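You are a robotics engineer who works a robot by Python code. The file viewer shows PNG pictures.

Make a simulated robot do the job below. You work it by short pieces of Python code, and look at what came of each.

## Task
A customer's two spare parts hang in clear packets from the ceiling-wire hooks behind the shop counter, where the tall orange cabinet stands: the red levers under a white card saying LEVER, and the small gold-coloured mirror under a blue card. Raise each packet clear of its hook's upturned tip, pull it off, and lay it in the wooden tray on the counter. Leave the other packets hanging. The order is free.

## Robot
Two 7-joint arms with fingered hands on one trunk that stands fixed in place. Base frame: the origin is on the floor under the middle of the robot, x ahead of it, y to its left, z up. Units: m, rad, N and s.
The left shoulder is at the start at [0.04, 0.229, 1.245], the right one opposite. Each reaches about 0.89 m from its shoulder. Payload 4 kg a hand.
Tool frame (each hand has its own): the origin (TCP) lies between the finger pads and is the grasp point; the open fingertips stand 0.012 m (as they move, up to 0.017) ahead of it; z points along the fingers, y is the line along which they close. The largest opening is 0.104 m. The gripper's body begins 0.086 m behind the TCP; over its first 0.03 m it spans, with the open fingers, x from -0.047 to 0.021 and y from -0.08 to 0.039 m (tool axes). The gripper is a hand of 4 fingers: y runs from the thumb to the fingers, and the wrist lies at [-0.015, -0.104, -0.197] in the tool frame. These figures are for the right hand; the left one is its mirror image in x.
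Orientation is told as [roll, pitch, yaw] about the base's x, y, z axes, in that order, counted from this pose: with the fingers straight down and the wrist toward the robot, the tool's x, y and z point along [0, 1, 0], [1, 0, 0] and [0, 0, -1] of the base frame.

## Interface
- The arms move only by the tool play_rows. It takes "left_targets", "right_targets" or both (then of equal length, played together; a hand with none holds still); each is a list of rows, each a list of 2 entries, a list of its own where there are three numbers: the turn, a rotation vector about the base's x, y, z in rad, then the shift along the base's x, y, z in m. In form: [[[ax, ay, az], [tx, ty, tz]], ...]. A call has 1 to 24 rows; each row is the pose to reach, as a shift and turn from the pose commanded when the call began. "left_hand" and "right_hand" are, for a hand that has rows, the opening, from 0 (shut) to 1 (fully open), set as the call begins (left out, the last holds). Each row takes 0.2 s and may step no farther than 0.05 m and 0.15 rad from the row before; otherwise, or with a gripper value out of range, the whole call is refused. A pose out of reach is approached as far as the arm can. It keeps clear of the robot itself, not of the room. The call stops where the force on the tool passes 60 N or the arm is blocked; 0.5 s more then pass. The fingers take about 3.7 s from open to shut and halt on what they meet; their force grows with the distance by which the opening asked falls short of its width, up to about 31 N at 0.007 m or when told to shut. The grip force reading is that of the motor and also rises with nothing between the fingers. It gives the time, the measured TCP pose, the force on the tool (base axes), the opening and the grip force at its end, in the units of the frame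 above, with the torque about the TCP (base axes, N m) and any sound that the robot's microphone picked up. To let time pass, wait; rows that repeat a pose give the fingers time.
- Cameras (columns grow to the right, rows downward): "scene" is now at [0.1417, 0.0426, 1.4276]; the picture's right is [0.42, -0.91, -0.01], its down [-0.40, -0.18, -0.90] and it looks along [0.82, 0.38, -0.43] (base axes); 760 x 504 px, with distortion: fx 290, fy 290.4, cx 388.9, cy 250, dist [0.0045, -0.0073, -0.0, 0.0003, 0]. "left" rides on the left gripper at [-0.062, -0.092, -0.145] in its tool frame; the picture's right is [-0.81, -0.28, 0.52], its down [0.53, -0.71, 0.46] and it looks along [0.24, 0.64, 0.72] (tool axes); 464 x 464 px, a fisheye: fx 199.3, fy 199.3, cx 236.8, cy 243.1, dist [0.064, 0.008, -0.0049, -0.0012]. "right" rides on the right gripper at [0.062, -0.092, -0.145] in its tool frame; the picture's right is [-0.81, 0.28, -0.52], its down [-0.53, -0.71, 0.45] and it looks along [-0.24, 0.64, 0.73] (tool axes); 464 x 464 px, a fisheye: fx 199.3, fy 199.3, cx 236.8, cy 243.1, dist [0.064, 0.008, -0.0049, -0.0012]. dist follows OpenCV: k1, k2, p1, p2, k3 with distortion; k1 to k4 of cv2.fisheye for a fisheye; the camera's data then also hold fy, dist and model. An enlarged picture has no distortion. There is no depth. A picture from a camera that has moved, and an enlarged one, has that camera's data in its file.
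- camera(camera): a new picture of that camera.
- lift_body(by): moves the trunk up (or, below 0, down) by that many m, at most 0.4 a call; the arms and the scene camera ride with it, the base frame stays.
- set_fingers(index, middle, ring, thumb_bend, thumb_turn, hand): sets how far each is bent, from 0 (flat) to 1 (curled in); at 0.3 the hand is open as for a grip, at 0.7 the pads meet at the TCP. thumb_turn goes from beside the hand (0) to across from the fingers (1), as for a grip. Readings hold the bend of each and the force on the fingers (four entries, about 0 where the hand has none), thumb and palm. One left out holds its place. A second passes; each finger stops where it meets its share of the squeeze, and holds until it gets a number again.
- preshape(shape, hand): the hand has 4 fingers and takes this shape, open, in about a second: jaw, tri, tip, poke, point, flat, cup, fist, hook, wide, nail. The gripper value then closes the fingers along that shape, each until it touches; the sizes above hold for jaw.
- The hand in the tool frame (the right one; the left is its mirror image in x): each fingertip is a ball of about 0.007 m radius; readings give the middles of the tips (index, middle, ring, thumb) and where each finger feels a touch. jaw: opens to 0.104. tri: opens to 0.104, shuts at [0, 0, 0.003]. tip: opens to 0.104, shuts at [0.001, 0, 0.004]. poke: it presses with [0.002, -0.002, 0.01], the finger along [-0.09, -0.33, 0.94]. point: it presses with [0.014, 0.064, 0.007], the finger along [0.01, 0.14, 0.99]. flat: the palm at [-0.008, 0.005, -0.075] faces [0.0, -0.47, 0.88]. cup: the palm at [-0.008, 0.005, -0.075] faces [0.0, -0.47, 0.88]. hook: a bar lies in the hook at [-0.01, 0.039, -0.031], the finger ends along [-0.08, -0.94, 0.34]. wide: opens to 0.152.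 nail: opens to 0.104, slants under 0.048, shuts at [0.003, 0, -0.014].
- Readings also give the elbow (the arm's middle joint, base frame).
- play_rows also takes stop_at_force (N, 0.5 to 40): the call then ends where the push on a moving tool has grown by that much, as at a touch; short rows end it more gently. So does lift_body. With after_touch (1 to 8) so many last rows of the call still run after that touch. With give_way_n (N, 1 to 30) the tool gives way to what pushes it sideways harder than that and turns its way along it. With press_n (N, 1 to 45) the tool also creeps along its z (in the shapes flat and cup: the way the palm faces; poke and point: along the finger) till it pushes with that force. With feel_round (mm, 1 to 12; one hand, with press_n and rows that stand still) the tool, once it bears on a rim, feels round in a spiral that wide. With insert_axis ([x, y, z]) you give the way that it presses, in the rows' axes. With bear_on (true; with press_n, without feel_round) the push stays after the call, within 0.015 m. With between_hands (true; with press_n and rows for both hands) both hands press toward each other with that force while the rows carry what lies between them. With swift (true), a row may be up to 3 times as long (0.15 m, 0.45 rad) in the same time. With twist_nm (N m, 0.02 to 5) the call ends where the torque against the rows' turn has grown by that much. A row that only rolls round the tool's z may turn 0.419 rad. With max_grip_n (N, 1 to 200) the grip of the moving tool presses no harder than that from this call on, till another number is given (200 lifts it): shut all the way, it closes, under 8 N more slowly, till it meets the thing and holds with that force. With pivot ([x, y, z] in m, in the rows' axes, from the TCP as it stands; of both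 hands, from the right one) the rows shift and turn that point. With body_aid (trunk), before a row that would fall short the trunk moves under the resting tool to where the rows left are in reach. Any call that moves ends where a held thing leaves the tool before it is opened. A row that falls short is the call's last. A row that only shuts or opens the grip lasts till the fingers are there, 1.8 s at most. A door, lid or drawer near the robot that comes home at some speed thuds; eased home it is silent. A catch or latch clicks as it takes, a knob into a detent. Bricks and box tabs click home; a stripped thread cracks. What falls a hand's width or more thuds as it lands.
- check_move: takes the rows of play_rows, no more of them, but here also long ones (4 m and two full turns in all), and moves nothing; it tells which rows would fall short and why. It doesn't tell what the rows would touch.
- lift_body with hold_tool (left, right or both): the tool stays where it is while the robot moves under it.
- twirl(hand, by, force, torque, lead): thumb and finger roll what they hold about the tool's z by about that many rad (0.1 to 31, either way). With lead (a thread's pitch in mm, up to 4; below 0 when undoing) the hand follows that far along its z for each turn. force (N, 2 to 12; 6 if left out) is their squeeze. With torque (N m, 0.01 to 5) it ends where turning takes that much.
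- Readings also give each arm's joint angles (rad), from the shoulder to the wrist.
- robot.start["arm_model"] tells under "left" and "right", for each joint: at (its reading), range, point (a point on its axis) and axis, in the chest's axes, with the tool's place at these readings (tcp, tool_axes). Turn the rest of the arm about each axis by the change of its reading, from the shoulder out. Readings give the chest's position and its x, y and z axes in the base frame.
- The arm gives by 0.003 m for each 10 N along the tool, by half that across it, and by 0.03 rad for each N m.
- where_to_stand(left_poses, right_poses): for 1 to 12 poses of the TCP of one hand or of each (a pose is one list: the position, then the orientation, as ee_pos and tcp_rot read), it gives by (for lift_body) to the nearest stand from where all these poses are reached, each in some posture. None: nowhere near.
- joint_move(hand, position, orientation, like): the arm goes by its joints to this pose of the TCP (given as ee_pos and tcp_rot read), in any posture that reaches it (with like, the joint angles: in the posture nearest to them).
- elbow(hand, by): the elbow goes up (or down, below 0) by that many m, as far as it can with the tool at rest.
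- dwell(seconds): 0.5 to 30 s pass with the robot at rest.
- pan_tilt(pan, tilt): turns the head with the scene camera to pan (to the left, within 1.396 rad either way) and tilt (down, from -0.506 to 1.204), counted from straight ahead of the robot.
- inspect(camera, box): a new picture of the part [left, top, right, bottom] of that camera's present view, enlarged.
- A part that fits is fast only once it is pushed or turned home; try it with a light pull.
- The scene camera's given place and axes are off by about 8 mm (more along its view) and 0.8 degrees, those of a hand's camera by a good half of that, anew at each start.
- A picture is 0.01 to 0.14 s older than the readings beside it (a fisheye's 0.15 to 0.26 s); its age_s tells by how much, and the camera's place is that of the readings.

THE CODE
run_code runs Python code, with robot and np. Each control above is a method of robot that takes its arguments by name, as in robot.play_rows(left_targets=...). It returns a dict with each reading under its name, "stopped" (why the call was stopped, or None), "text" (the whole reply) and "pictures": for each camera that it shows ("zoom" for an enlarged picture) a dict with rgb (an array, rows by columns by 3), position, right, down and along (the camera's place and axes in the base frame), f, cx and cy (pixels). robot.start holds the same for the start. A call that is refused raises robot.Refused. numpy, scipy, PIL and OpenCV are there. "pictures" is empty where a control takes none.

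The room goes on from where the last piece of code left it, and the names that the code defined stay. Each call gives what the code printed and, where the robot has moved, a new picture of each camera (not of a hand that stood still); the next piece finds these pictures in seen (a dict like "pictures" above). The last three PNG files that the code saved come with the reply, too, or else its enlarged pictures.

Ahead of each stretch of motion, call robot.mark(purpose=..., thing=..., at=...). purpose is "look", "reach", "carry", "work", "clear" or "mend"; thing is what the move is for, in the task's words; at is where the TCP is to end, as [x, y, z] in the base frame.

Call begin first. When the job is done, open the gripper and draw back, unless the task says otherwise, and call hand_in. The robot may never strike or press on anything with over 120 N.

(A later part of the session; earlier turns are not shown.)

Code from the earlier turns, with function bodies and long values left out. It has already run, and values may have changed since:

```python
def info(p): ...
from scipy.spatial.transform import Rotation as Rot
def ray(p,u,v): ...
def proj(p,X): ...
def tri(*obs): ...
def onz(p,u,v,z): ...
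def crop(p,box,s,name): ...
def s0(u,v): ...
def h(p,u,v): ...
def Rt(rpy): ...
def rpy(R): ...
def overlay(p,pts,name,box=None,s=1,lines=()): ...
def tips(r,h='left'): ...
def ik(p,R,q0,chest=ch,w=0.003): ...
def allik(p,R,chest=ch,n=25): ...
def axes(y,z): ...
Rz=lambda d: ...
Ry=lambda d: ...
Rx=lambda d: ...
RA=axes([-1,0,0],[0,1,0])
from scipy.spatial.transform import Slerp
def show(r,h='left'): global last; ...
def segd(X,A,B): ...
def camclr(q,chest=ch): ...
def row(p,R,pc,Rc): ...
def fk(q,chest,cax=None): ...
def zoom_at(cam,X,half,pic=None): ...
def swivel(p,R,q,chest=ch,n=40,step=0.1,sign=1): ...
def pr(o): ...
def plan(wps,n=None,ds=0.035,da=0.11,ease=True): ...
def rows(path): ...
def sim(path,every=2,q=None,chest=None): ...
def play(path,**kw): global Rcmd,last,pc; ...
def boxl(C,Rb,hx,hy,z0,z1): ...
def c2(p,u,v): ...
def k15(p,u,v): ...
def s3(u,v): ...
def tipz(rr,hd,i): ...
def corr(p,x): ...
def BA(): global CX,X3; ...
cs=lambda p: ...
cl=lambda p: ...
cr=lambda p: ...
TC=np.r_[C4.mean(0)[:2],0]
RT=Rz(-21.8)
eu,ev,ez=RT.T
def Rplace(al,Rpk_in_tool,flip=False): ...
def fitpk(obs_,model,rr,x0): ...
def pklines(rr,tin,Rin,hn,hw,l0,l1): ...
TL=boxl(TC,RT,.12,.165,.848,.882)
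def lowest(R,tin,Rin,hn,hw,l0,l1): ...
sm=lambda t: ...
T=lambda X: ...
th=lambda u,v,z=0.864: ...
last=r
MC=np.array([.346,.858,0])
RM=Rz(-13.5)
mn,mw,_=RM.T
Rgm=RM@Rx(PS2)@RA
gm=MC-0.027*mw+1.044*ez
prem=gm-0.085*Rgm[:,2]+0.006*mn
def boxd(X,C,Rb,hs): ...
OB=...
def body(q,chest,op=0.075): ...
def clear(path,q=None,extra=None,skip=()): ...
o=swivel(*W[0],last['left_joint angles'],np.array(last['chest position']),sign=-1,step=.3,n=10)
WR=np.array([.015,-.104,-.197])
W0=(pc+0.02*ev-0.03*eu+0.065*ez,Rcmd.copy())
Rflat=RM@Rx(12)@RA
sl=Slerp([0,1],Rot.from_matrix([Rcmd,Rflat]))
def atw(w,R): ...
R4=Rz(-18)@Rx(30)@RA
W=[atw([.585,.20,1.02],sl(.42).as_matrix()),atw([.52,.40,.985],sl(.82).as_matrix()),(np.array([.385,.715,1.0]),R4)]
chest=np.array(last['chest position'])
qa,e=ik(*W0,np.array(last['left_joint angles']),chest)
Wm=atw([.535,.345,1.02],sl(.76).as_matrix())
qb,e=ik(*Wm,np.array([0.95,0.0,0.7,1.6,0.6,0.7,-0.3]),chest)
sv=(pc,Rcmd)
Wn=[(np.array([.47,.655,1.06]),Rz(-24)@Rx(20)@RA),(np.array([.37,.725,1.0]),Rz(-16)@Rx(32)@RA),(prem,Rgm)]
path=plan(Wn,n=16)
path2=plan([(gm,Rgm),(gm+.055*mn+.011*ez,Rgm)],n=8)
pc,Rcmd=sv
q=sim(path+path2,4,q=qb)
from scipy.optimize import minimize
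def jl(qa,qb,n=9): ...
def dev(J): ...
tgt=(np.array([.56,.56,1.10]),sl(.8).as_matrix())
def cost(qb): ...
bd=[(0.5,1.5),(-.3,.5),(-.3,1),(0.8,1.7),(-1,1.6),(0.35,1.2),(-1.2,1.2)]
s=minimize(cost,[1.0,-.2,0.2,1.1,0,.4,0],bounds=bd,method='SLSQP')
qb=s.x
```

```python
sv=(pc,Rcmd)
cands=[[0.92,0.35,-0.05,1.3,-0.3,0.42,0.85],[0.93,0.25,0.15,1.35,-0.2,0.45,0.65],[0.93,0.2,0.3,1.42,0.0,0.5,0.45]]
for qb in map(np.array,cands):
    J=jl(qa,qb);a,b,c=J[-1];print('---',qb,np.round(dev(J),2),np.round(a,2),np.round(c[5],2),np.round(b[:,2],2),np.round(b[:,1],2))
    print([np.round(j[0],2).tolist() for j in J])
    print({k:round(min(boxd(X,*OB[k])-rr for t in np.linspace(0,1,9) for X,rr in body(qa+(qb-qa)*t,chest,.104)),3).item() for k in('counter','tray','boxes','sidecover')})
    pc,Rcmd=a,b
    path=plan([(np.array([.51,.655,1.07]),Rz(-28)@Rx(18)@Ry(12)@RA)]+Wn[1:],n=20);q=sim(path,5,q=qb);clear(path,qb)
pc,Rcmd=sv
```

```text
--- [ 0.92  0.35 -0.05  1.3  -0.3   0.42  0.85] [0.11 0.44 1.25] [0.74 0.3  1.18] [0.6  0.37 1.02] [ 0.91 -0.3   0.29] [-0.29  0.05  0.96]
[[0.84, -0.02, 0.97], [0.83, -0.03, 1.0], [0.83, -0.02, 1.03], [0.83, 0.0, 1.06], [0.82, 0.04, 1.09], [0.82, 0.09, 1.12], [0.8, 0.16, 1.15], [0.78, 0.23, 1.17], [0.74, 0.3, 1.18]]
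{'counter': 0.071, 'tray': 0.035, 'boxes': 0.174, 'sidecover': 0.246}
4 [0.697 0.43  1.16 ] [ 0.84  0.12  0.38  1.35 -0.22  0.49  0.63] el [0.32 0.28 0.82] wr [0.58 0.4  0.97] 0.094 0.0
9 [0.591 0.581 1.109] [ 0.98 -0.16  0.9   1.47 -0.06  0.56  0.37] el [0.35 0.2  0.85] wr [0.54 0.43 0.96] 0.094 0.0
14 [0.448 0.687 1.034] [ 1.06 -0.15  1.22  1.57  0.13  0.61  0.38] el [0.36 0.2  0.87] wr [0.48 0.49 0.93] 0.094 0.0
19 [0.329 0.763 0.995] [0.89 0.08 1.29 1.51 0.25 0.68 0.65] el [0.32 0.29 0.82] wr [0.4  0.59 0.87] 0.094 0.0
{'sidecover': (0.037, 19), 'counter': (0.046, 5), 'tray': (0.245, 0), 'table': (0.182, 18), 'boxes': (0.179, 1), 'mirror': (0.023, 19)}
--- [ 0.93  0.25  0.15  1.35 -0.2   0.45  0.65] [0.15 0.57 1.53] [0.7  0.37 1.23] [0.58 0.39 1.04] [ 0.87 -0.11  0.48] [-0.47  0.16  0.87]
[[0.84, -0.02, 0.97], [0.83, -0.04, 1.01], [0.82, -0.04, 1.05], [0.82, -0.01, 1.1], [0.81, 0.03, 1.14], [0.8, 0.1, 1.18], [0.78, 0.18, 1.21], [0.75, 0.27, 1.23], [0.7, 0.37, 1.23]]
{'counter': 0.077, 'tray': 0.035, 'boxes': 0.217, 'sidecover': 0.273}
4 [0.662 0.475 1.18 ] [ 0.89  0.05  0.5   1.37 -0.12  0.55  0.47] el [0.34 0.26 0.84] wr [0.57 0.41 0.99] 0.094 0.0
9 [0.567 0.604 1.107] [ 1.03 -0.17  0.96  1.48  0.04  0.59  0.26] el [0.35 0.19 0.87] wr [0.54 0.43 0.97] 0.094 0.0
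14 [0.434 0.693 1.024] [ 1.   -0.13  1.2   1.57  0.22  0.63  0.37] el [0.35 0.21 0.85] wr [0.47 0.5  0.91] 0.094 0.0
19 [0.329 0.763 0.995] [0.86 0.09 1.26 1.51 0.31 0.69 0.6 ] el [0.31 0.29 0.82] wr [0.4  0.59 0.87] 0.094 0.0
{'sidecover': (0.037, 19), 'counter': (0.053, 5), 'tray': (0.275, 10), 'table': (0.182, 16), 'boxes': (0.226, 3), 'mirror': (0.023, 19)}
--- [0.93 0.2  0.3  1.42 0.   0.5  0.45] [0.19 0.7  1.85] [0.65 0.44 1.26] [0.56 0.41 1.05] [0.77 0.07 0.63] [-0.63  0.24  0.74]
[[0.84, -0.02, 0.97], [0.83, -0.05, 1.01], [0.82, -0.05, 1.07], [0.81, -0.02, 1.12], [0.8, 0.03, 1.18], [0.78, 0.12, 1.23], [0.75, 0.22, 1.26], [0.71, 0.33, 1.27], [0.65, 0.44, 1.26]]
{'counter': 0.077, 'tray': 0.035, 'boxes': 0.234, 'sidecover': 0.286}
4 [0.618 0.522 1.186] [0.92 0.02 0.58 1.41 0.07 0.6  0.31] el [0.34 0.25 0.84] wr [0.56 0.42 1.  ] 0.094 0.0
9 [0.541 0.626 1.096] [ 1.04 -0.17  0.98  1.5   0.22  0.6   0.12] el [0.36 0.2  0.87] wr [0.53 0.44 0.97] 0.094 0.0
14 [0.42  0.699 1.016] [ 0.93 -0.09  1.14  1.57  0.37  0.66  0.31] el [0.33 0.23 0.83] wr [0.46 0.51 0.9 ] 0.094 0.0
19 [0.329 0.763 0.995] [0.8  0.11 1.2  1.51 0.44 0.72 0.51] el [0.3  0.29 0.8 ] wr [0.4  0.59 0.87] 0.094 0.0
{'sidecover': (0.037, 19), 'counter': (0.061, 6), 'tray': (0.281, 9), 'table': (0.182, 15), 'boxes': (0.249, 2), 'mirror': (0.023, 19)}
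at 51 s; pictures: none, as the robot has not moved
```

```python
qb=np.array([0.95,0.36,-0.08,1.31,-0.32,0.41,0.88]);a,b,c=fk(qb,chest);print(a,dev(jl(qa,qb)))
robot.mark(purpose="clear",thing="the packet of red levers in the tray",at=W0[0].tolist())
r=play(plan([(pc+0.012*ev-0.004*eu+0.006*ez,Rcmd),W0],n=4));print(r['stopped'],r['left_ee_pos'],r['left_joint angles'],r['left_finger forces'])
robot.mark(purpose="reach",thing="the gold mirror packet",at=prem.tolist())
r=robot.joint_move(hand='left',position=a.tolist(),orientation=rpy(b).tolist(),like=qb.tolist());last=r;pc,Rcmd=a.copy(),Rt(rpy(b))
print(r['stopped'],r['left_ee_pos'],r['left_joint angles'],r['left_elbow'])
if not r['stopped'] and np.abs(np.array(r['left_joint angles'])-qb).max()<0.25:
    path=plan([(np.array([.51,.655,1.085]),Rz(-28)@Rx(18)@Ry(12)@RA)]+Wn[1:],n=20)
    q=sim(path,5);clear(path)
    ck=robot.check_move(left_targets=rows(path))['text'];print(ck)
    if ck.startswith('every row') and q[5]>0.3:
        r=play(path,left_hand=0.75);show(r)
```

```text
[0.73824318 0.29040566 1.19648835] (np.float64(0.10352825681563652), np.float64(0.43819312996644966), 1.2413783955564197)
None [0.837, -0.0209, 0.9765] [1.478, 0.122, -1.396, 1.019, -0.023, -0.75, 1.218] [0.0, 0.0, 0.0, 0.1, 0.0, 0.1]
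None [0.7378, 0.29, 1.1962] [2.004, -0.234, 2.285, 1.314, -2.765, 1.716, 0.925] [0.3554, 0.1713, 1.1602]
at 60 s; pictures: scene, left
```

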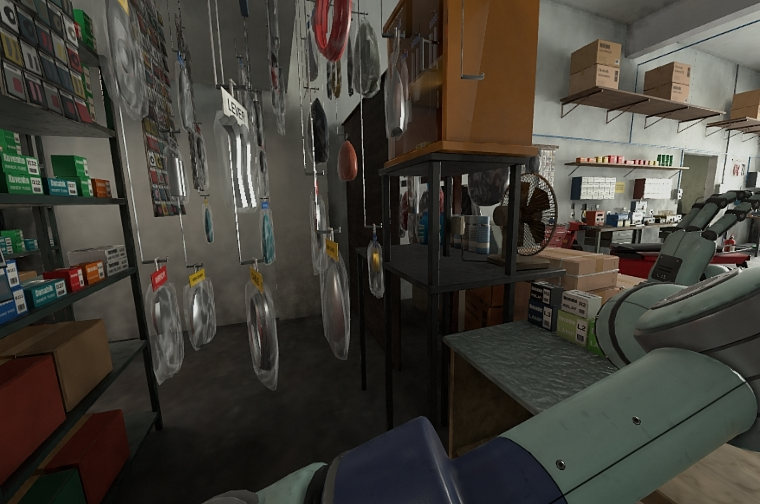

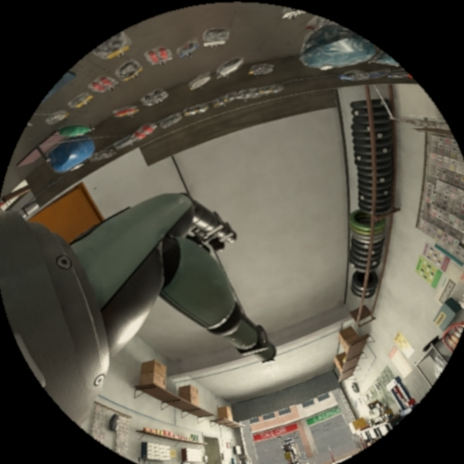

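```python
print(r['text'])
t13r=robot.inspect(camera='right',box=[150,180,280,310])['pictures']['zoom'];overlay(cr(t13r),[],'a.png',None,2,TL)
path=plan([(np.array([.51,.655,1.085]),Rz(-28)@Rx(18)@Ry(12)@RA)]+Wn[1:],n=20)
sv=(pc,Rcmd);pc,Rcmd=path[-1];path2=plan([(gm,Rgm),(gm+.055*mn+.011*ez,Rgm)],n=8);pc,Rcmd=sv
q=sim(path+path2,4);clear(path)
print(robot.check_move(left_targets=rows(path+path2[1::2]))['text'])
o=swivel(pc,Rcmd,last['left_joint angles'],chest,sign=-1,step=.3,n=18);pr(o)
```

```text
time: 59.5
left_ee_pos: [0.7378, 0.29, 1.1962]
left_tcp_rot: [2.909, -1.262, 3.042]
left_contact_force: [0.6, 0.5, 0.9]
left_torque: [0.01, 0.0, -0.02]
left_opening: 0.1001
left_gripper_force: 0.1
left_shape: jaw
left_bend: [0.31, 0.3, 0.3, 0.31, 0.97]
left_finger forces: [0.1, 0.0, 0.0, 0.0, 0.0, 0.1]
left_fingertips: [[-0.006, 0.0596, 0.0021], [0.0117, 0.0584, 0.0049], [0.0274, 0.0604, -0.0005], [0.0002, -0.0598, 0.0024]]
left_joint angles: [2.004, -0.234, 2.285, 1.314, -2.765, 1.716, 0.925]
left_elbow: [0.3554, 0.1713, 1.1602]
right_ee_pos: [0.4536, 0.0055, 1.2551]
right_tcp_rot: [-0.001, 0.0, -0.002]
right_contact_force: [-0.6, 0.0, -0.5]
right_torque: [0.01, -0.03, 0.0]
right_opening: 0.1037
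right_gripper_force: 0.1
right_shape: jaw
right_bend: [0.3, 0.3, 0.3, 0.3, 0.97]
right_finger forces: [0.0, 0.0, 0.1, 0.1, 0.0, 0.0]
right_fingertips: [[0.0055, 0.0574, 0.0023], [-0.0112, 0.0584, 0.0037], [-0.0283, 0.0587, -0.0004], [-0.0001, -0.0587, 0.0018]]
right_joint angles: [2.283, 0.173, -1.159, 1.326, 1.517, -1.993, 1.154]
right_elbow: [0.2945, -0.2595, 1.2696]
trunk travel left (down, up): [-0.239, 0.268]
chest position: [0.0135, 0.0005, 1.0332]
chest axes: [[0.9999, 0.0, -0.0136], [0.0, 1.0, 0.0001], [0.0136, -0.0001, 0.9999]]
head pan, tilt: [1.201, 0.15]
3 [0.707 0.393 1.187] [ 2.02 -0.12  2.42  1.36 -2.55  1.74  0.92] el [0.37 0.21 1.16] wr [0.58 0.39 1.  ] 0.075 0.0
7 [0.637 0.521 1.153] [ 2.06  0.01  2.57  1.44 -2.22  1.71  0.98] el [0.37 0.25 1.17] wr [0.55 0.42 0.97] 0.074 0.0
11 [0.536 0.633 1.099] [ 2.13  0.07  2.57  1.53 -1.79  1.48  1.04] el [0.36 0.27 1.19] wr [0.52 0.44 0.98] 0.079 0.0
15 [0.416 0.7   1.02 ] [ 2.02  0.24  2.53  1.59 -1.66  1.5   1.42] el [0.36 0.33 1.15] wr [0.46 0.51 0.91] 0.063 0.0
19 [0.329 0.763 0.995] [ 1.92  0.43  2.46  1.51 -1.65  1.5   1.62] el [0.35 0.39 1.11] wr [0.4  0.59 0.87] 0.058 0.0
23 [0.337 0.829 1.039] [ 1.94  0.53  2.38  1.29 -1.71  1.4   1.46] el [0.33 0.42 1.11] wr [0.4  0.66 0.91] 0.068 0.0
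27 [0.393 0.819 1.055] [ 1.91  0.5   2.43  1.13 -1.66  1.43  1.29] el [0.34 0.41 1.11] wr [0.46 0.65 0.93] 0.072 0.0
{'sidecover': (0.037, 19), 'counter': (0.072, 14), 'tray': (0.252, 0), 'table': (0.182, 18), 'boxes': (0.197, 2), 'mirror': (0.023, 19)}
every row is in reach
left fingertips at the last pose, as now bent (base frame): [[0.336, 0.832, 1.062], [0.338, 0.842, 1.048], [0.338, 0.848, 1.033], [0.452, 0.806, 1.056]]
   [ 2.   -0.23  2.29  1.31 -2.76  1.72  0.92] [0.37 0.17 1.15] 0.076 0.0
   [ 1.9  -0.3   2.11  1.31 -2.6   1.66  1.03] [0.38 0.15 1.13] 0.073 0.0
   [ 1.8  -0.35  1.91  1.31 -2.44  1.59  1.13] [0.38 0.14 1.09] 0.071 0.0
   [ 1.68 -0.37  1.72  1.31 -2.29  1.51  1.22] [0.38 0.13 1.06] 0.071 0.0
   [ 1.56 -0.38  1.52  1.31 -2.15  1.41  1.29] [0.38 0.13 1.03] 0.073 0.0
   [ 1.44 -0.36  1.32  1.31 -2.02  1.3   1.36] [0.38 0.13 0.99] 0.076 0.0
   [ 1.33 -0.32  1.12  1.31 -1.88  1.19  1.41] [0.38 0.15 0.96] 0.08 0.0
   [ 1.22 -0.26  0.92  1.31 -1.74  1.06  1.44] [0.38 0.16 0.93] 0.085 0.0
   [ 1.13 -0.18  0.74  1.31 -1.59  0.93  1.45] [0.37 0.19 0.9 ] 0.089 0.0
   [ 1.06 -0.08  0.56  1.31 -1.42  0.8   1.44] [0.36 0.22 0.88] 0.092 0.0
   [ 1.01  0.02  0.4   1.31 -1.24  0.68  1.4 ] [0.36 0.25 0.87] 0.094 0.0
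   [ 0.97  0.12  0.26  1.31 -1.04  0.58  1.32] [0.35 0.28 0.86] 0.094 0.0
   [ 0.95  0.2   0.14  1.31 -0.82  0.5   1.21] [0.34 0.3  0.86] 0.094 0.0
   [ 0.95  0.28  0.03  1.31 -0.6   0.45  1.07] [0.34 0.32 0.86] 0.094 0.0
   [ 0.95  0.35 -0.06  1.31 -0.37  0.42  0.92] [0.33 0.34 0.87] 0.094 0.0
   [ 0.96  0.41 -0.15  1.31 -0.14  0.4   0.75] [0.33 0.36 0.87] 0.094 0.0
   [ 0.97  0.46 -0.23  1.31  0.09  0.4   0.59] [0.32 0.38 0.88] 0.094 0.0
   [ 0.99  0.52 -0.33  1.31  0.31  0.41  0.43] [0.32 0.39 0.89] 0.094 0.0
at 60 s; pictures: scene, a.png
```

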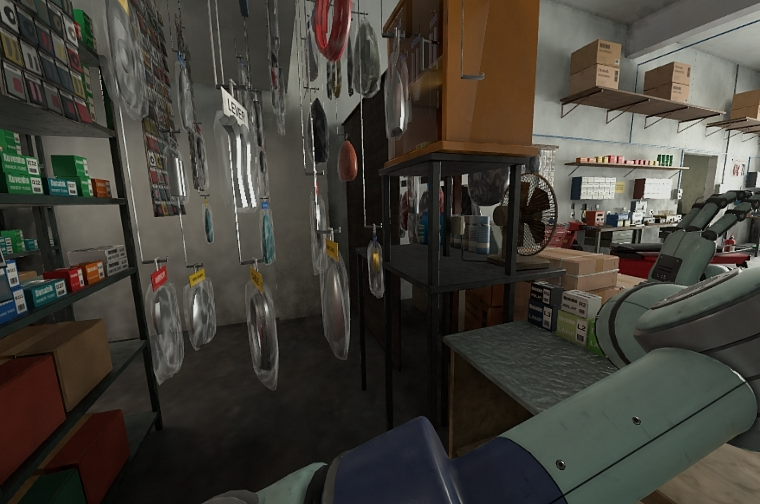

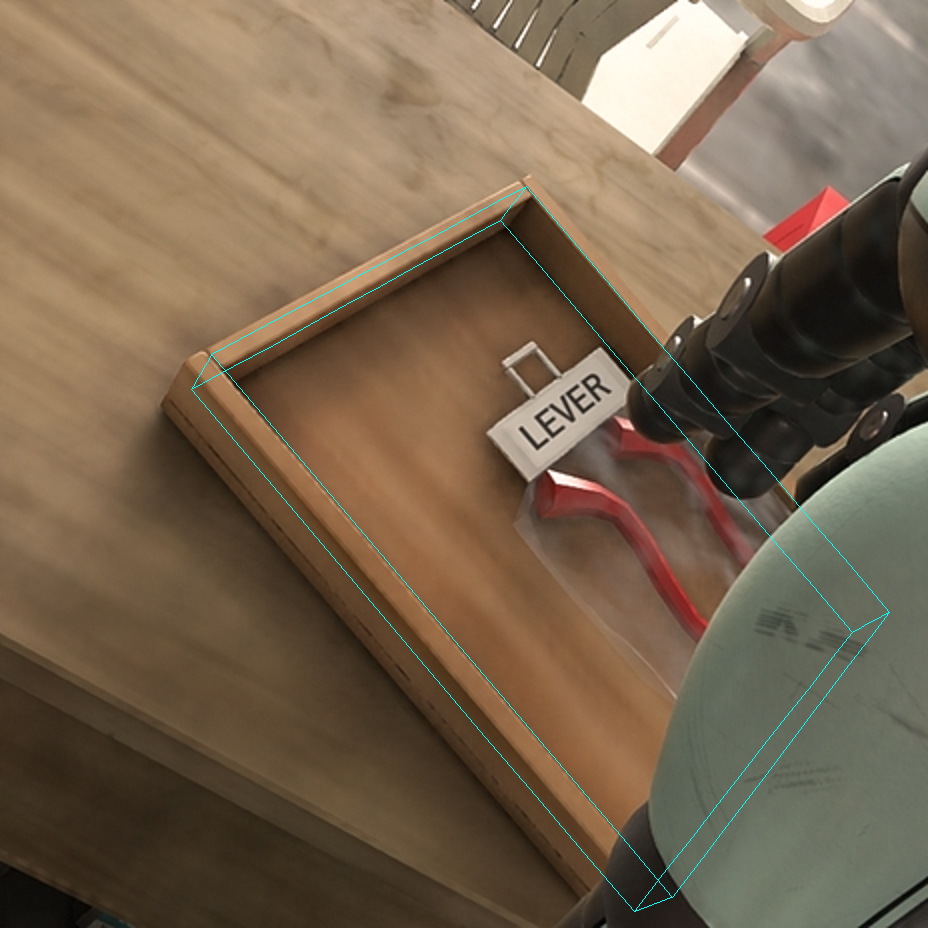

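```python
robot.mark(purpose="mend",thing="the left elbow, down for the reach to the gold mirror packet",at=pc.tolist())
r=robot.elbow(hand='left',by=-0.25);last=r;print(r['stopped'],r['left_ee_pos'],r['left_joint angles'],r['left_elbow'])
if r['left_elbow'][2]<0.98:
    path=plan([(np.array([.51,.655,1.085]),Rz(-28)@Rx(18)@Ry(12)@RA)]+Wn[1:],n=20)
    q=sim(path,5);clear(path)
    ck=robot.check_move(left_targets=rows(path))['text'];print(ck)
    if ck.startswith('every row') and q[5]>0.3:
        robot.mark(purpose="reach",thing="the gold mirror packet",at=prem.tolist())
        r=play(path,left_hand=0.75);show(r)
```

```text
None [0.7378, 0.29, 1.1957] [1.093, -0.131, 0.646, 1.312, -1.508, 0.866, 1.456] [0.3552, 0.2033, 0.8958]
4 [0.693 0.424 1.181] [ 1.12 -0.21  0.94  1.38 -1.26  0.79  1.23] el [0.37 0.18 0.9 ] wr [0.57 0.4  0.99] 0.093 0.0
9 [0.589 0.581 1.127] [ 1.33 -0.31  1.38  1.48 -0.92  0.71  0.92] el [0.38 0.15 0.95] wr [0.54 0.43 0.97] 0.094 0.0
14 [0.448 0.687 1.041] [ 1.41 -0.2   1.64  1.58 -0.67  0.7   0.94] el [0.39 0.19 0.97] wr [0.48 0.49 0.93] 0.094 0.0
19 [0.329 0.763 0.995] [ 1.23  0.05  1.67  1.51 -0.55  0.74  1.2 ] el [0.37 0.28 0.91] wr [0.4  0.59 0.87] 0.094 0.0
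{'sidecover': (0.037, 19), 'counter': (0.068, 5), 'tray': (0.239, 0), 'table': (0.182, 18), 'boxes': (0.197, 2), 'mirror': (0.023, 19)}
every row is in reach
left fingertips at the last pose, as now bent (base frame): [[0.272, 0.775, 1.002], [0.274, 0.786, 0.989], [0.275, 0.792, 0.973], [0.388, 0.75, 0.996]]
stopped: None
time 67.0
left_ee_pos [0.3305, 0.7645, 0.9959]
left_tcp_rot [-2.179, -0.002, 2.903]
left_contact_force [-0.9, 0.5, 1.0]
left_torque [0.02, -0.01, 0.01]
left_opening 0.0785
left_gripper_force 0.0
left_shape jaw
left_bend [0.4, 0.4, 0.4, 0.39, 0.99]
left_finger forces [0.0, 0.0, 0.0, 0.0, 0.0, 0.0]
left_fingertips [[-0.0057, 0.0469, 0.0041], [0.0107, 0.0461, 0.0037], [0.0275, 0.046, 0.0], [-0.0001, -0.0468, 0.0036]]
left_joint angles [0.621, 0.202, 0.995, 1.508, 0.846, 0.843, 0.257]
left_elbow [0.2492, 0.3208, 0.7726]
left joints allow a turn about the tool's z of [5.585, -0.873]
trunk travel left (down, up) [-0.239, 0.268]
chest position [0.0133, 0.0007, 1.0331]
head pan, tilt [1.201, 0.15]
at 67 s; pictures: scene, left
```

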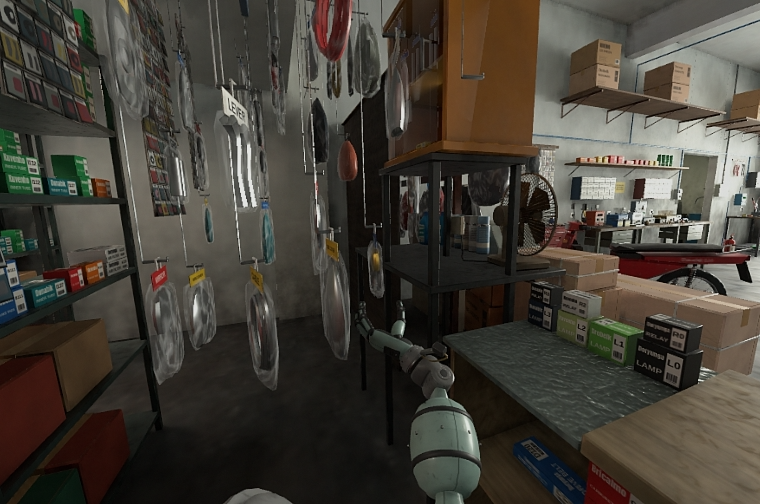

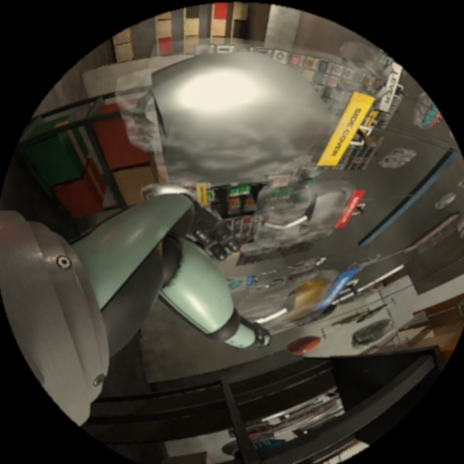

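```python
P14=dict(seen);r14=r
ML=boxl(MC,RM,.018,.061,0.997,1.136)+boxl(MC,RM,.001,.049,1.136,1.172)
m14=robot.inspect(camera='left',box=[210,205,390,385])['pictures']['zoom']
m14s=robot.inspect(camera='scene',box=[310,210,450,380])['pictures']['zoom']
overlay(cl(m14),[gm],'a.png',None,2,ML);overlay(cs(m14s),[gm]+tips(r),'b.png',(180,0,580,505),2,ML)
```

```text
at 67 s; pictures: a.png, b.png
```

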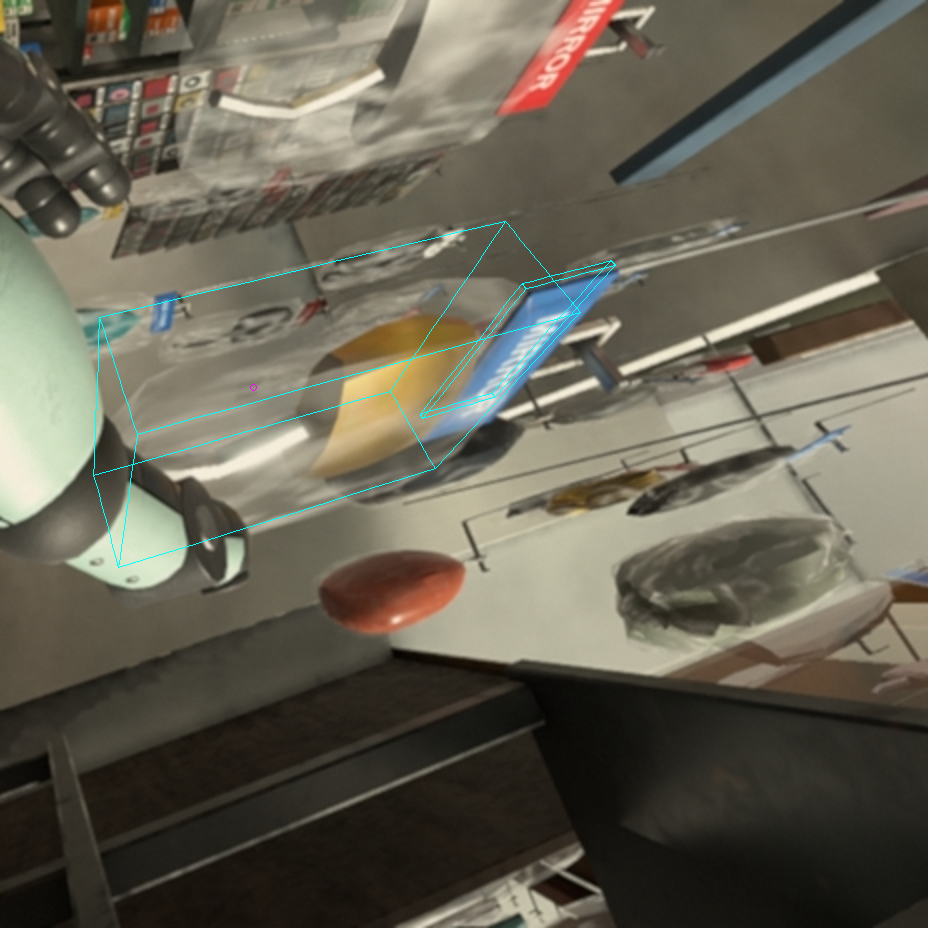

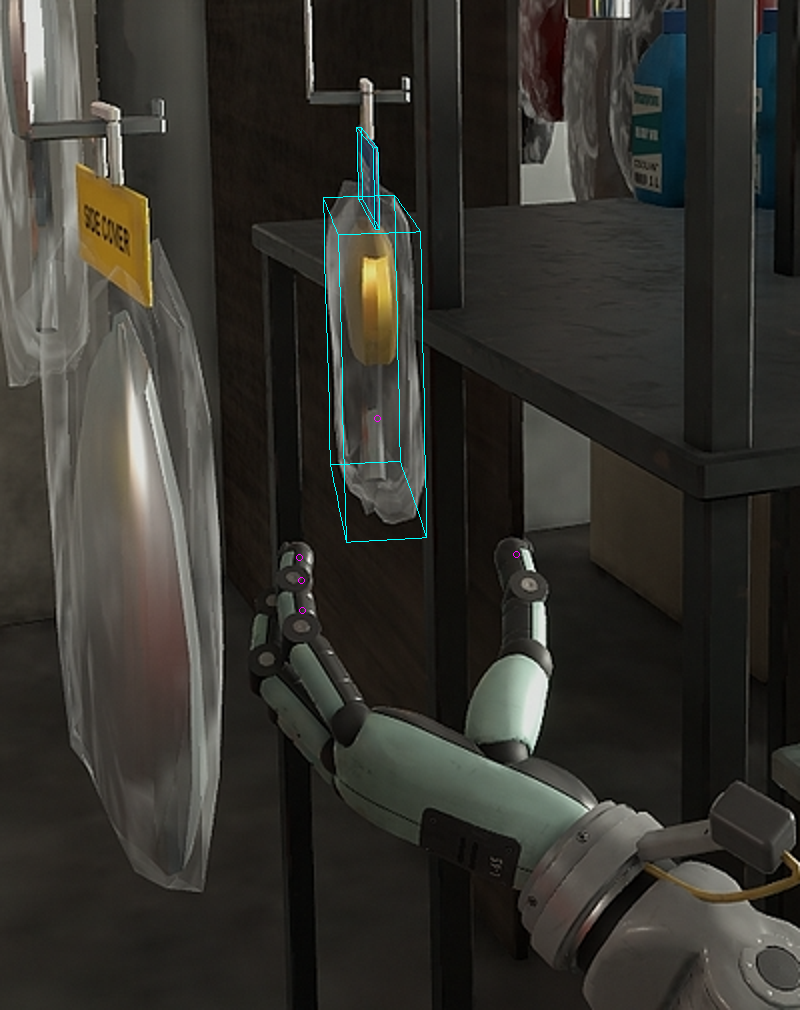

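```python
gm=gm+0.003*ez
robot.mark(purpose="reach",thing="the gold mirror packet",at=gm.tolist())
r=play(plan([(gm,Rgm)],n=6),left_hand=0.65)
print(r['stopped'],r['left_ee_pos'],r['left_contact_force'],r['left_opening'],r['left_finger forces'],r['left_elbow'])
if not r['stopped']:
    r=play([(gm,Rgm)],left_hand=0.0,max_grip_n=18);show(r)
m15=robot.inspect(camera='scene',box=[355,210,395,250])['pictures']['zoom']
m15h=zoom_at('left',MC+1.185*ez,32,robot.camera(camera='left')['pictures']['left'])
```

```text
None [0.3388, 0.8318, 1.0458] [-0.2, -0.2, 0.1] 0.0685 [0.0, 0.1, 0.0, 0.0, 0.1, 0.0] [0.2658, 0.3878, 0.8232]
stopped: None
time 72.1
left_ee_pos [0.3382, 0.8326, 1.0472]
left_tcp_rot [-2.181, -0.003, 2.905]
left_contact_force [0.1, -0.4, 1.0]
left_mean force [0.13, 0.06, -0.11]
left_torque [0.01, 0.08, 0.03]
left_opening 0.0272
left_gripper_force 17.7
left_shape jaw
left_bend [0.61, 0.61, 0.62, 0.56, 1.0]
left_finger forces [10.9, 4.4, 3.7, 0.1, 18.8, 0.0]
left_fingertips [[-0.0062, 0.0189, 0.0039], [0.0109, 0.0195, 0.0036], [0.028, 0.0183, 0.0013], [-0.0014, -0.0265, 0.0029]]
left_touch [[-0.0068, 0.0151, 0.0043], [0.0107, 0.0142, 0.0039], [0.0266, 0.0129, 0.0005], [-0.0009, -0.0199, 0.003]]
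left_joint angles [0.759, 0.407, 0.976, 1.279, 0.841, 0.819, 0.262]
left_elbow [0.2658, 0.3878, 0.8232]
left joints allow a turn about the tool's z of [6.283, -0.873]
trunk travel left (down, up) [-0.239, 0.268]
chest position [0.0134, 0.0007, 1.0331]
head pan, tilt [1.201, 0.15]
at 72 s; pictures: scene, left, 173_zoom.png, 175_zoom.png
```

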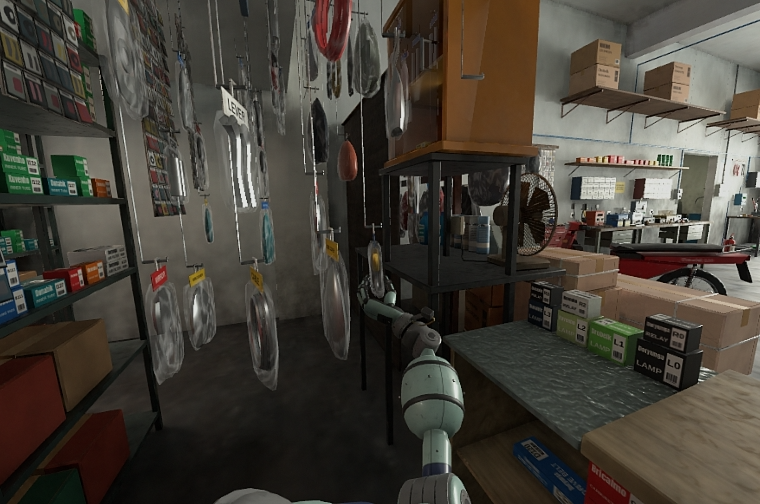

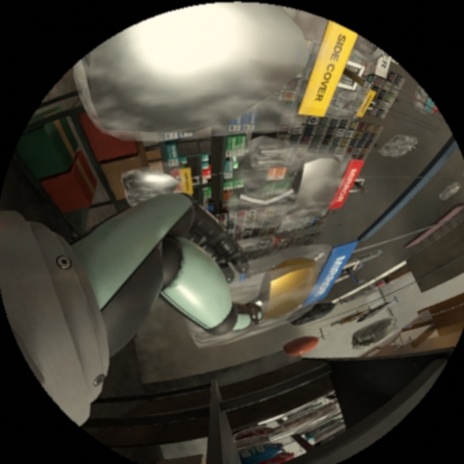

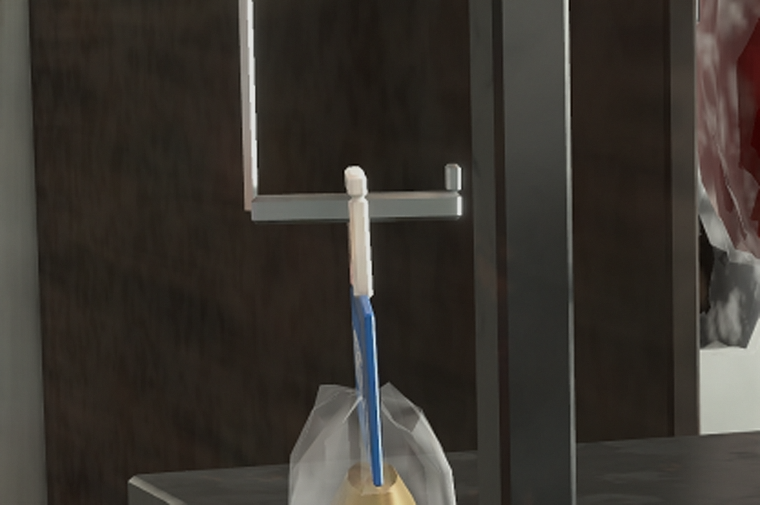

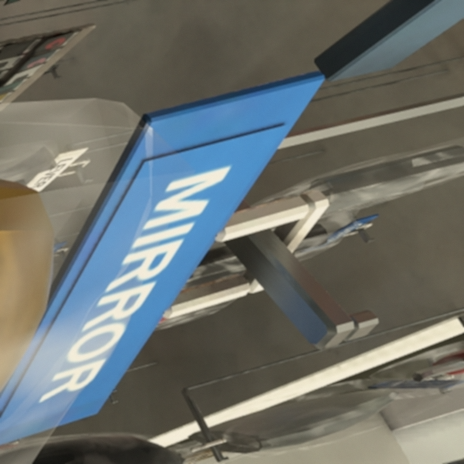

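```python
P15=dict(seen);r15=r
up=pc+0.012*ez
robot.mark(purpose="work",thing="raise the gold mirror packet clear of its hook's tip",at=up.tolist())
r=play(plan([(up,Rcmd)],n=3),stop_at_force=8);show(r)
m16=robot.inspect(camera='scene',box=[355,210,395,250])['pictures']['zoom']
m16h=zoom_at('left',MC+1.185*ez,34,P15['left'])
```

```text
stopped: None
time 73.1
left_ee_pos [0.3399, 0.832, 1.0606]
left_tcp_rot [-2.179, -0.003, 2.905]
left_contact_force [-0.1, -0.3, -1.2]
left_torque [-0.03, 0.06, 0.01]
left_opening 0.0273
left_gripper_force 17.9
left_shape jaw
left_bend [0.61, 0.61, 0.62, 0.56, 1.0]
left_finger forces [10.6, 4.5, 3.6, 0.0, 18.9, 0.0]
left_fingertips [[-0.0062, 0.0189, 0.0039], [0.0109, 0.0195, 0.0036], [0.0286, 0.0187, 0.0001], [-0.0014, -0.0265, 0.0029]]
left_touch [[-0.0061, 0.0156, 0.0038], [0.0111, 0.0133, 0.0039], [0.0275, 0.013, 0.0008], [0.0002, -0.0206, 0.0024]]
left_joint angles [0.784, 0.408, 0.974, 1.293, 0.843, 0.798, 0.232]
left_elbow [0.2659, 0.3913, 0.8318]
left joints allow a turn about the tool's z of [6.283, -0.873]
trunk travel left (down, up) [-0.239, 0.268]
chest position [0.0135, 0.0007, 1.0331]
head pan, tilt [1.201, 0.15]
at 73 s; pictures: scene, left, 178_zoom.png, 179_zoom.png
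```

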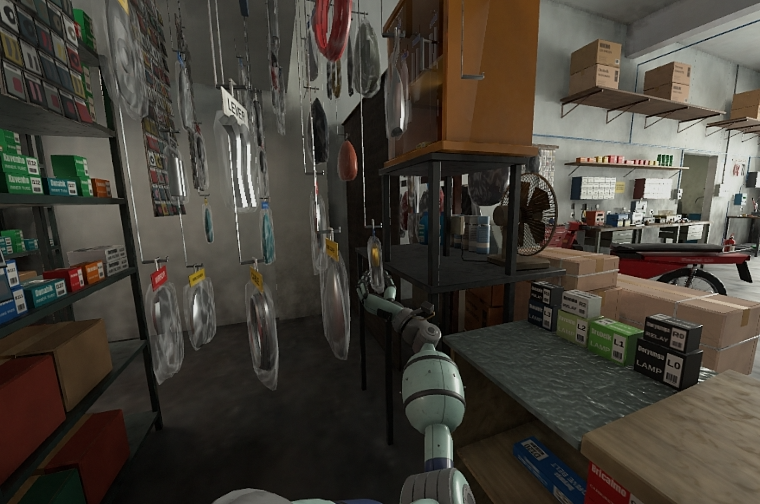

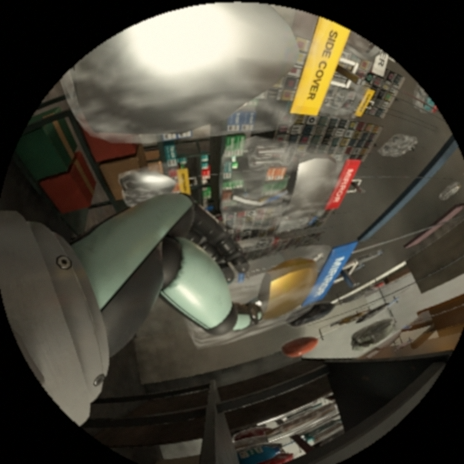

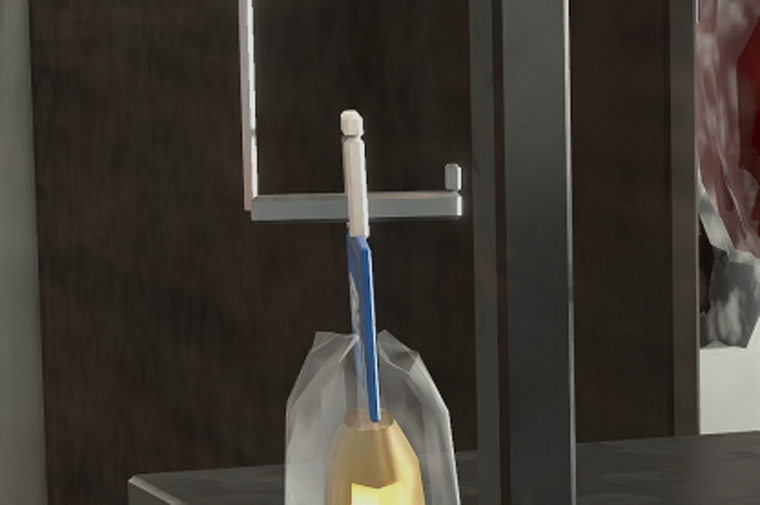

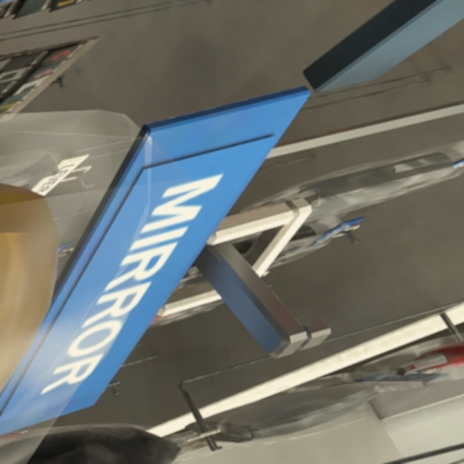

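```python
off=pc+0.05*Rz(-14.5)[:,0]-0.001*ez
robot.mark(purpose="work",thing="pull the gold mirror packet off its hook",at=off.tolist())
r=play(plan([(off,Rcmd)],n=10,ease=False),stop_at_force=4);show(r)
m17=robot.inspect(camera='scene',box=[360,210,430,305])['pictures']['zoom']
m17h=robot.inspect(camera='left',box=[180,190,380,390])['pictures']['zoom']
crop(m17,(200,0,560,505),2,'a.png');crop(m17h,(0,0,464,464),2,'b.png')
```

```text
stopped: None
time 75.6
left_ee_pos [0.3877, 0.8184, 1.0582]
left_tcp_rot [-2.179, -0.003, 2.905]
left_contact_force [0.1, 0.4, -2.0]
left_torque [-0.03, 0.02, 0.0]
left_opening 0.0272
left_gripper_force 18.2
left_shape jaw
left_bend [0.61, 0.61, 0.62, 0.56, 1.0]
left_finger forces [10.1, 5.0, 4.0, 0.0, 19.1, 0.1]
left_fingertips [[-0.0062, 0.0189, 0.0039], [0.0109, 0.0195, 0.0036], [0.028, 0.0171, 0.0001], [0.0004, -0.0257, 0.0023]]
left_touch [[-0.0064, 0.015, 0.0038], [0.0119, 0.0139, 0.0047], [0.0286, 0.013, -0.0008], [0.0005, -0.0211, 0.0029]]
left_joint angles [0.848, 0.405, 0.892, 1.162, 0.794, 0.916, 0.265]
left_elbow [0.2823, 0.3874, 0.8465]
left joints allow a turn about the tool's z of [6.283, -1.047]
trunk travel left (down, up) [-0.239, 0.268]
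chest position [0.0134, 0.0008, 1.0331]
head pan, tilt [1.201, 0.15]
at 76 s; pictures: scene, left, a.png, b.png
```

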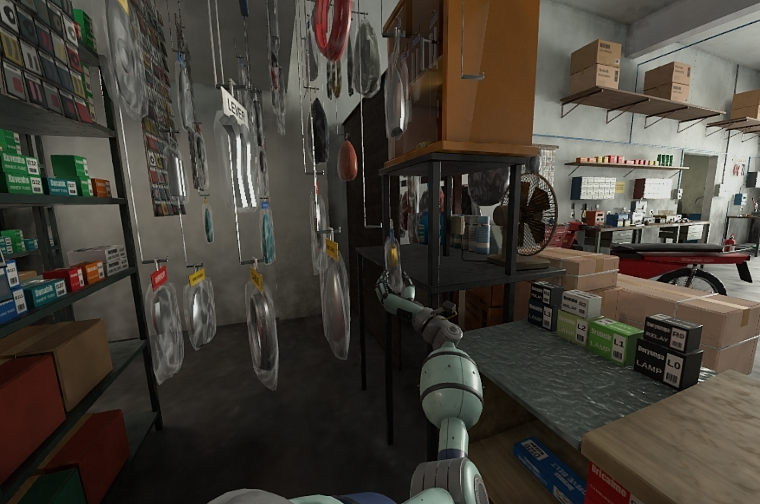

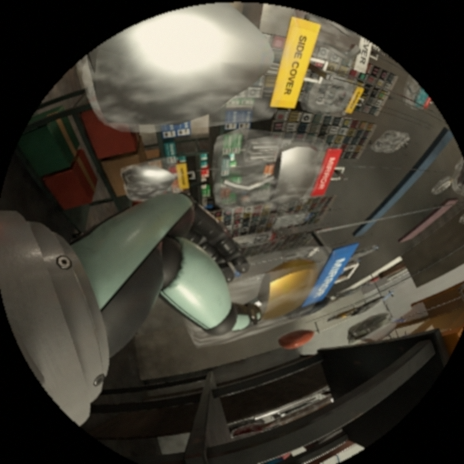

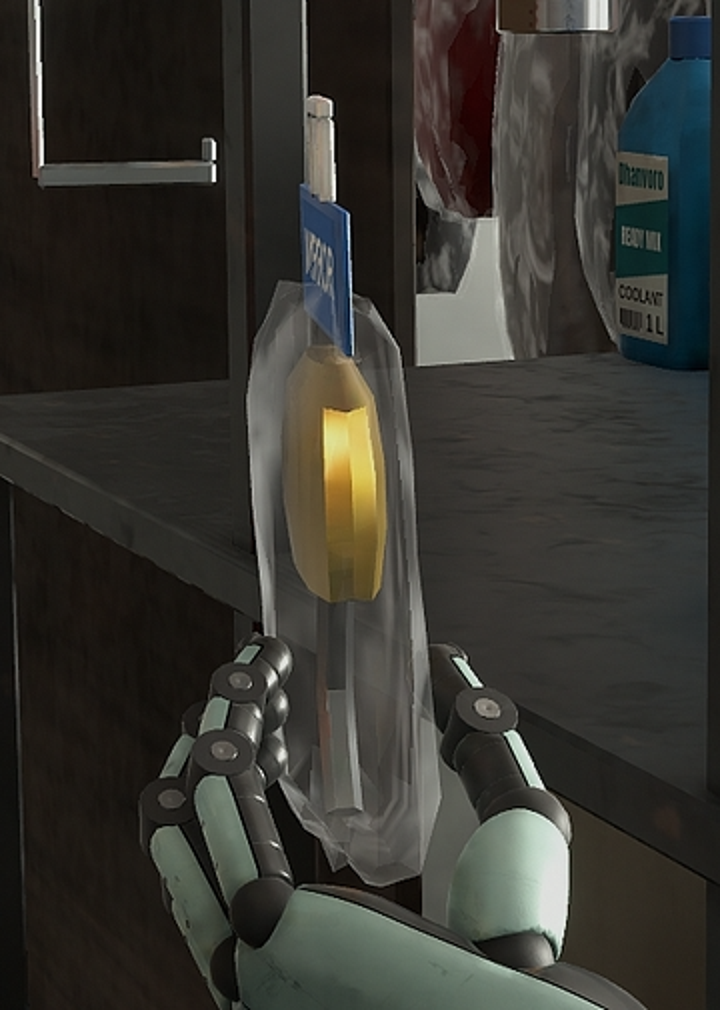

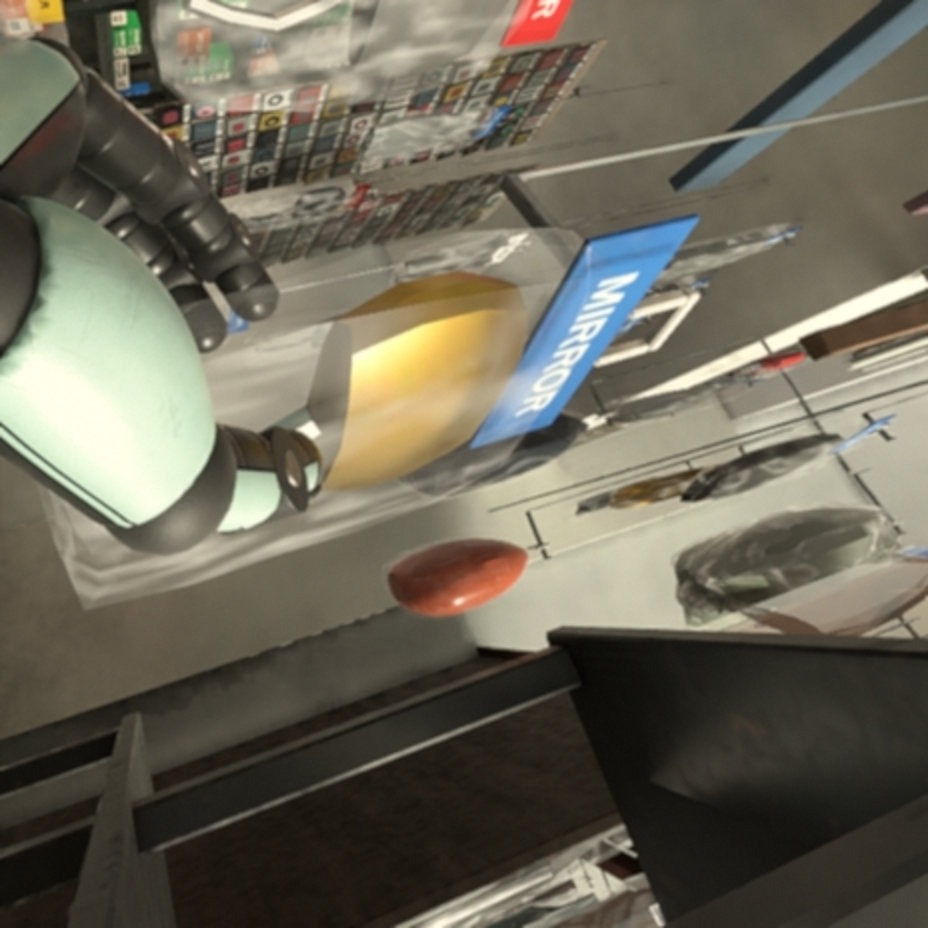

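```python
P17=dict(seen);r17=r
MO=MC+1.07*ez
MM={'nt':np.array([0,-.049,.102]),'nb':np.array([0,-.049,.066]),'ft':np.array([0,.049,.102]),'fb':np.array([0,.049,.066]),'ln':np.array([0,-.015,.127])}
ob=[('nt',c2(cs(m17),347,209)),('nb',c2(cs(m17),351,354)),('ft',c2(cs(m17),302,184)),('nt',h(cl(m17h),697,216)),('nb',h(cl(m17h),586,241)),('ft',h(cl(m17h),550,424)),('fb',h(cl(m17h),471,446)),('ln',h(cl(m17h),699,294))]
tm,Rm_in=fitpk(ob,MM,r17,(Rgm.T@(MO-gm),Rgm.T@RM));print(tm,Rm_in.T@tm);print(Rm_in)
for n,b in (('card near top',(487,432)),('card far top',(599,348)),('card near bot',(529,481)),('loop near',(503,361)),('loop far',(533,341)),('bag corner',(513,523))):
    print(n,T(onz(cr(t13r),*h(0,*b)[1:],.866)))
print('rim',T(onz(cr(t13r),*h(0,527,192)[1:],.882)),T(onz(cr(t13r),*h(0,216,361)[1:],.882)))
def Rpl2(al):
    a=np.radians(al);w=np.cos(a)*ev-np.sin(a)*ez;return np.c_[np.cross(w,eu),w,eu]@Rm_in.T
MB=np.array([tm+Rm_in@np.array([a*.0175,b*.061,l]) for l in(-.068,.066) for b in(1,-1) for a in(1,-1)])
MX=list(MB)+[tm+Rm_in@MM[k] for k in MM]
for al in (40,45):
    R=Rpl2(al);print(al,np.round((MB@R.T)@RT,3),'wrist',np.round((R@WR)@RT,3),'thumb',np.round((R@[0,-.06,.002])@RT,3))
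Rp3=Rpl2(45)
V=(MB@Rp3.T)@RT
pl=TC+(-0.108-V[:,0].min())*eu+(0.158-V[:,1].max())*ev+(0.848-V[:,2].min())*ez;print(pl,T(pl))
hov=pl+0.055*ez-0.004*ev
sl=Slerp([0,1],Rot.from_matrix([Rcmd,Rp3]));print(np.degrees(Rot.from_matrix(Rp3@Rcmd.T).magnitude()))
W=[(np.array([.47,.67,1.11]),sl(.15).as_matrix()),(np.array([.64,.38,1.11]),sl(.55).as_matrix()),(np.array([.745,.12,1.04]),sl(.9).as_matrix()),(hov,Rp3)]
path=plan(W,n=24);q=sim(path+[(pl,Rp3)],3);clear(path,extra=MX,skip=('mirror',));clear([(pl,Rp3)],q,skip=('mirror',))
print(max(np.linalg.norm(path[i+1][0]-path[i][0]) for i in range(23)))
print(robot.check_move(left_targets=rows(path[:-1]+[(pl,Rp3)]))['text'])
```

```text
[-0.0003 -0.0055 -0.0024  0.0733  0.0833 -0.0653] 3.84
[-0.00366368 -0.00551817  0.03294624] [0.00342117 0.02341403 0.02386223]
[[-0.0681832   0.63647413 -0.76827842]
 [-0.99518413 -0.09774783  0.00734222]
 [-0.07042442  0.76507911  0.64007372]]
card near top [-0.011  0.062  0.866]
card far top [0.095 0.064 0.866]
card near bot [-0.011  0.028  0.866]
loop near [0.03  0.089 0.866]
loop far [0.058 0.089 0.866]
bag corner [-0.037  0.016  0.866]
rim [0.118 0.162 0.882] [-0.121  0.161  0.882]
40 [[-0.044  0.051 -0.07 ]
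 [-0.044  0.074 -0.043]
 [-0.044 -0.042  0.008]
 [-0.044 -0.02   0.035]
 [ 0.09   0.051 -0.07 ]
 [ 0.09   0.074 -0.043]
 [ 0.09  -0.042  0.008]
 [ 0.09  -0.02   0.035]] wrist [-0.138 -0.175 -0.005] thumb [ 0.001 -0.033 -0.05 ]
45 [[-0.044  0.045 -0.074]
 [-0.044  0.07  -0.05 ]
 [-0.044 -0.041  0.012]
 [-0.044 -0.017  0.037]
 [ 0.09   0.045 -0.074]
 [ 0.09   0.07  -0.05 ]
 [ 0.09  -0.041  0.012]
 [ 0.09  -0.017  0.037]] wrist [-0.138 -0.175  0.01 ] thumb [ 0.001 -0.037 -0.047]
[0.75806969 0.00323682 0.92248324] [-0.064  0.088  0.922]
98.68011514538088
2 [0.424 0.753 1.089] [0.85 0.24 0.85 1.39 0.77 0.8  0.07] el [0.31 0.33 0.83] wr [0.47 0.58 0.96] 0.094 0.0
5 [0.476 0.659 1.11 ] [ 0.85  0.03  0.77  1.59  0.71  0.68 -0.14] el [0.32 0.26 0.82] wr [0.49 0.48 0.97] 0.094 0.0
8 [0.546 0.545 1.11 ] [ 0.83 -0.23  0.68  1.73  0.62  0.53 -0.38] el [0.32 0.17 0.82] wr [0.5  0.37 0.98] 0.094 0.0
11 [0.62  0.419 1.11 ] [ 0.8  -0.4   0.48  1.74  0.79  0.49 -0.86] el [0.3  0.11 0.82] wr [0.52 0.25 1.  ] 0.094 0.0001
14 [0.684 0.29  1.098] [ 0.77 -0.4   0.15  1.64  1.25  0.7  -1.44] el [0.29 0.1  0.82] wr [0.54 0.14 1.02] 0.094 0.0
17 [0.734 0.169 1.058] [ 0.83 -0.4  -0.09  1.41  1.48  0.95 -1.66] el [0.3  0.09 0.84] wr [0.56 0.04 1.02] 0.094 0.0
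20 [0.752 0.069 1.017] [ 0.92 -0.4  -0.31  1.18  1.66  1.19 -1.67] el [0.32 0.09 0.86] wr [ 0.56 -0.05  1.01] 0.094 0.0
23 [ 0.757 -0.     0.977] [ 1.03 -0.4  -0.53  0.95  1.86  1.36 -1.55] el [0.33 0.08 0.89] wr [ 0.56 -0.11  0.99] 0.094 0.0
24 [0.758 0.003 0.922] [ 0.96 -0.38 -0.57  0.9   1.83  1.34 -1.44] el [0.32 0.09 0.87] wr [ 0.56 -0.11  0.93] 0.094 0.0
{'sidecover': (0.106, 0), 'counter': (0.063, 23), 'tray': (0.021, 23), 'table': (0.082, 1), 'boxes': (0.122, 14)}
{'sidecover': (0.382, 0), 'counter': (0.033, 0), 'tray': (-0.007, 0), 'table': (0.74, 0), 'boxes': (0.329, 0)}
0.048881608313044084
every row is in reach
left fingertips at the last pose, as now bent (base frame): [[0.769, 0.011, 0.938], [0.76, 0.024, 0.931], [0.748, 0.035, 0.925], [0.754, -0.011, 0.901]]
at 76 s; pictures: scene
```

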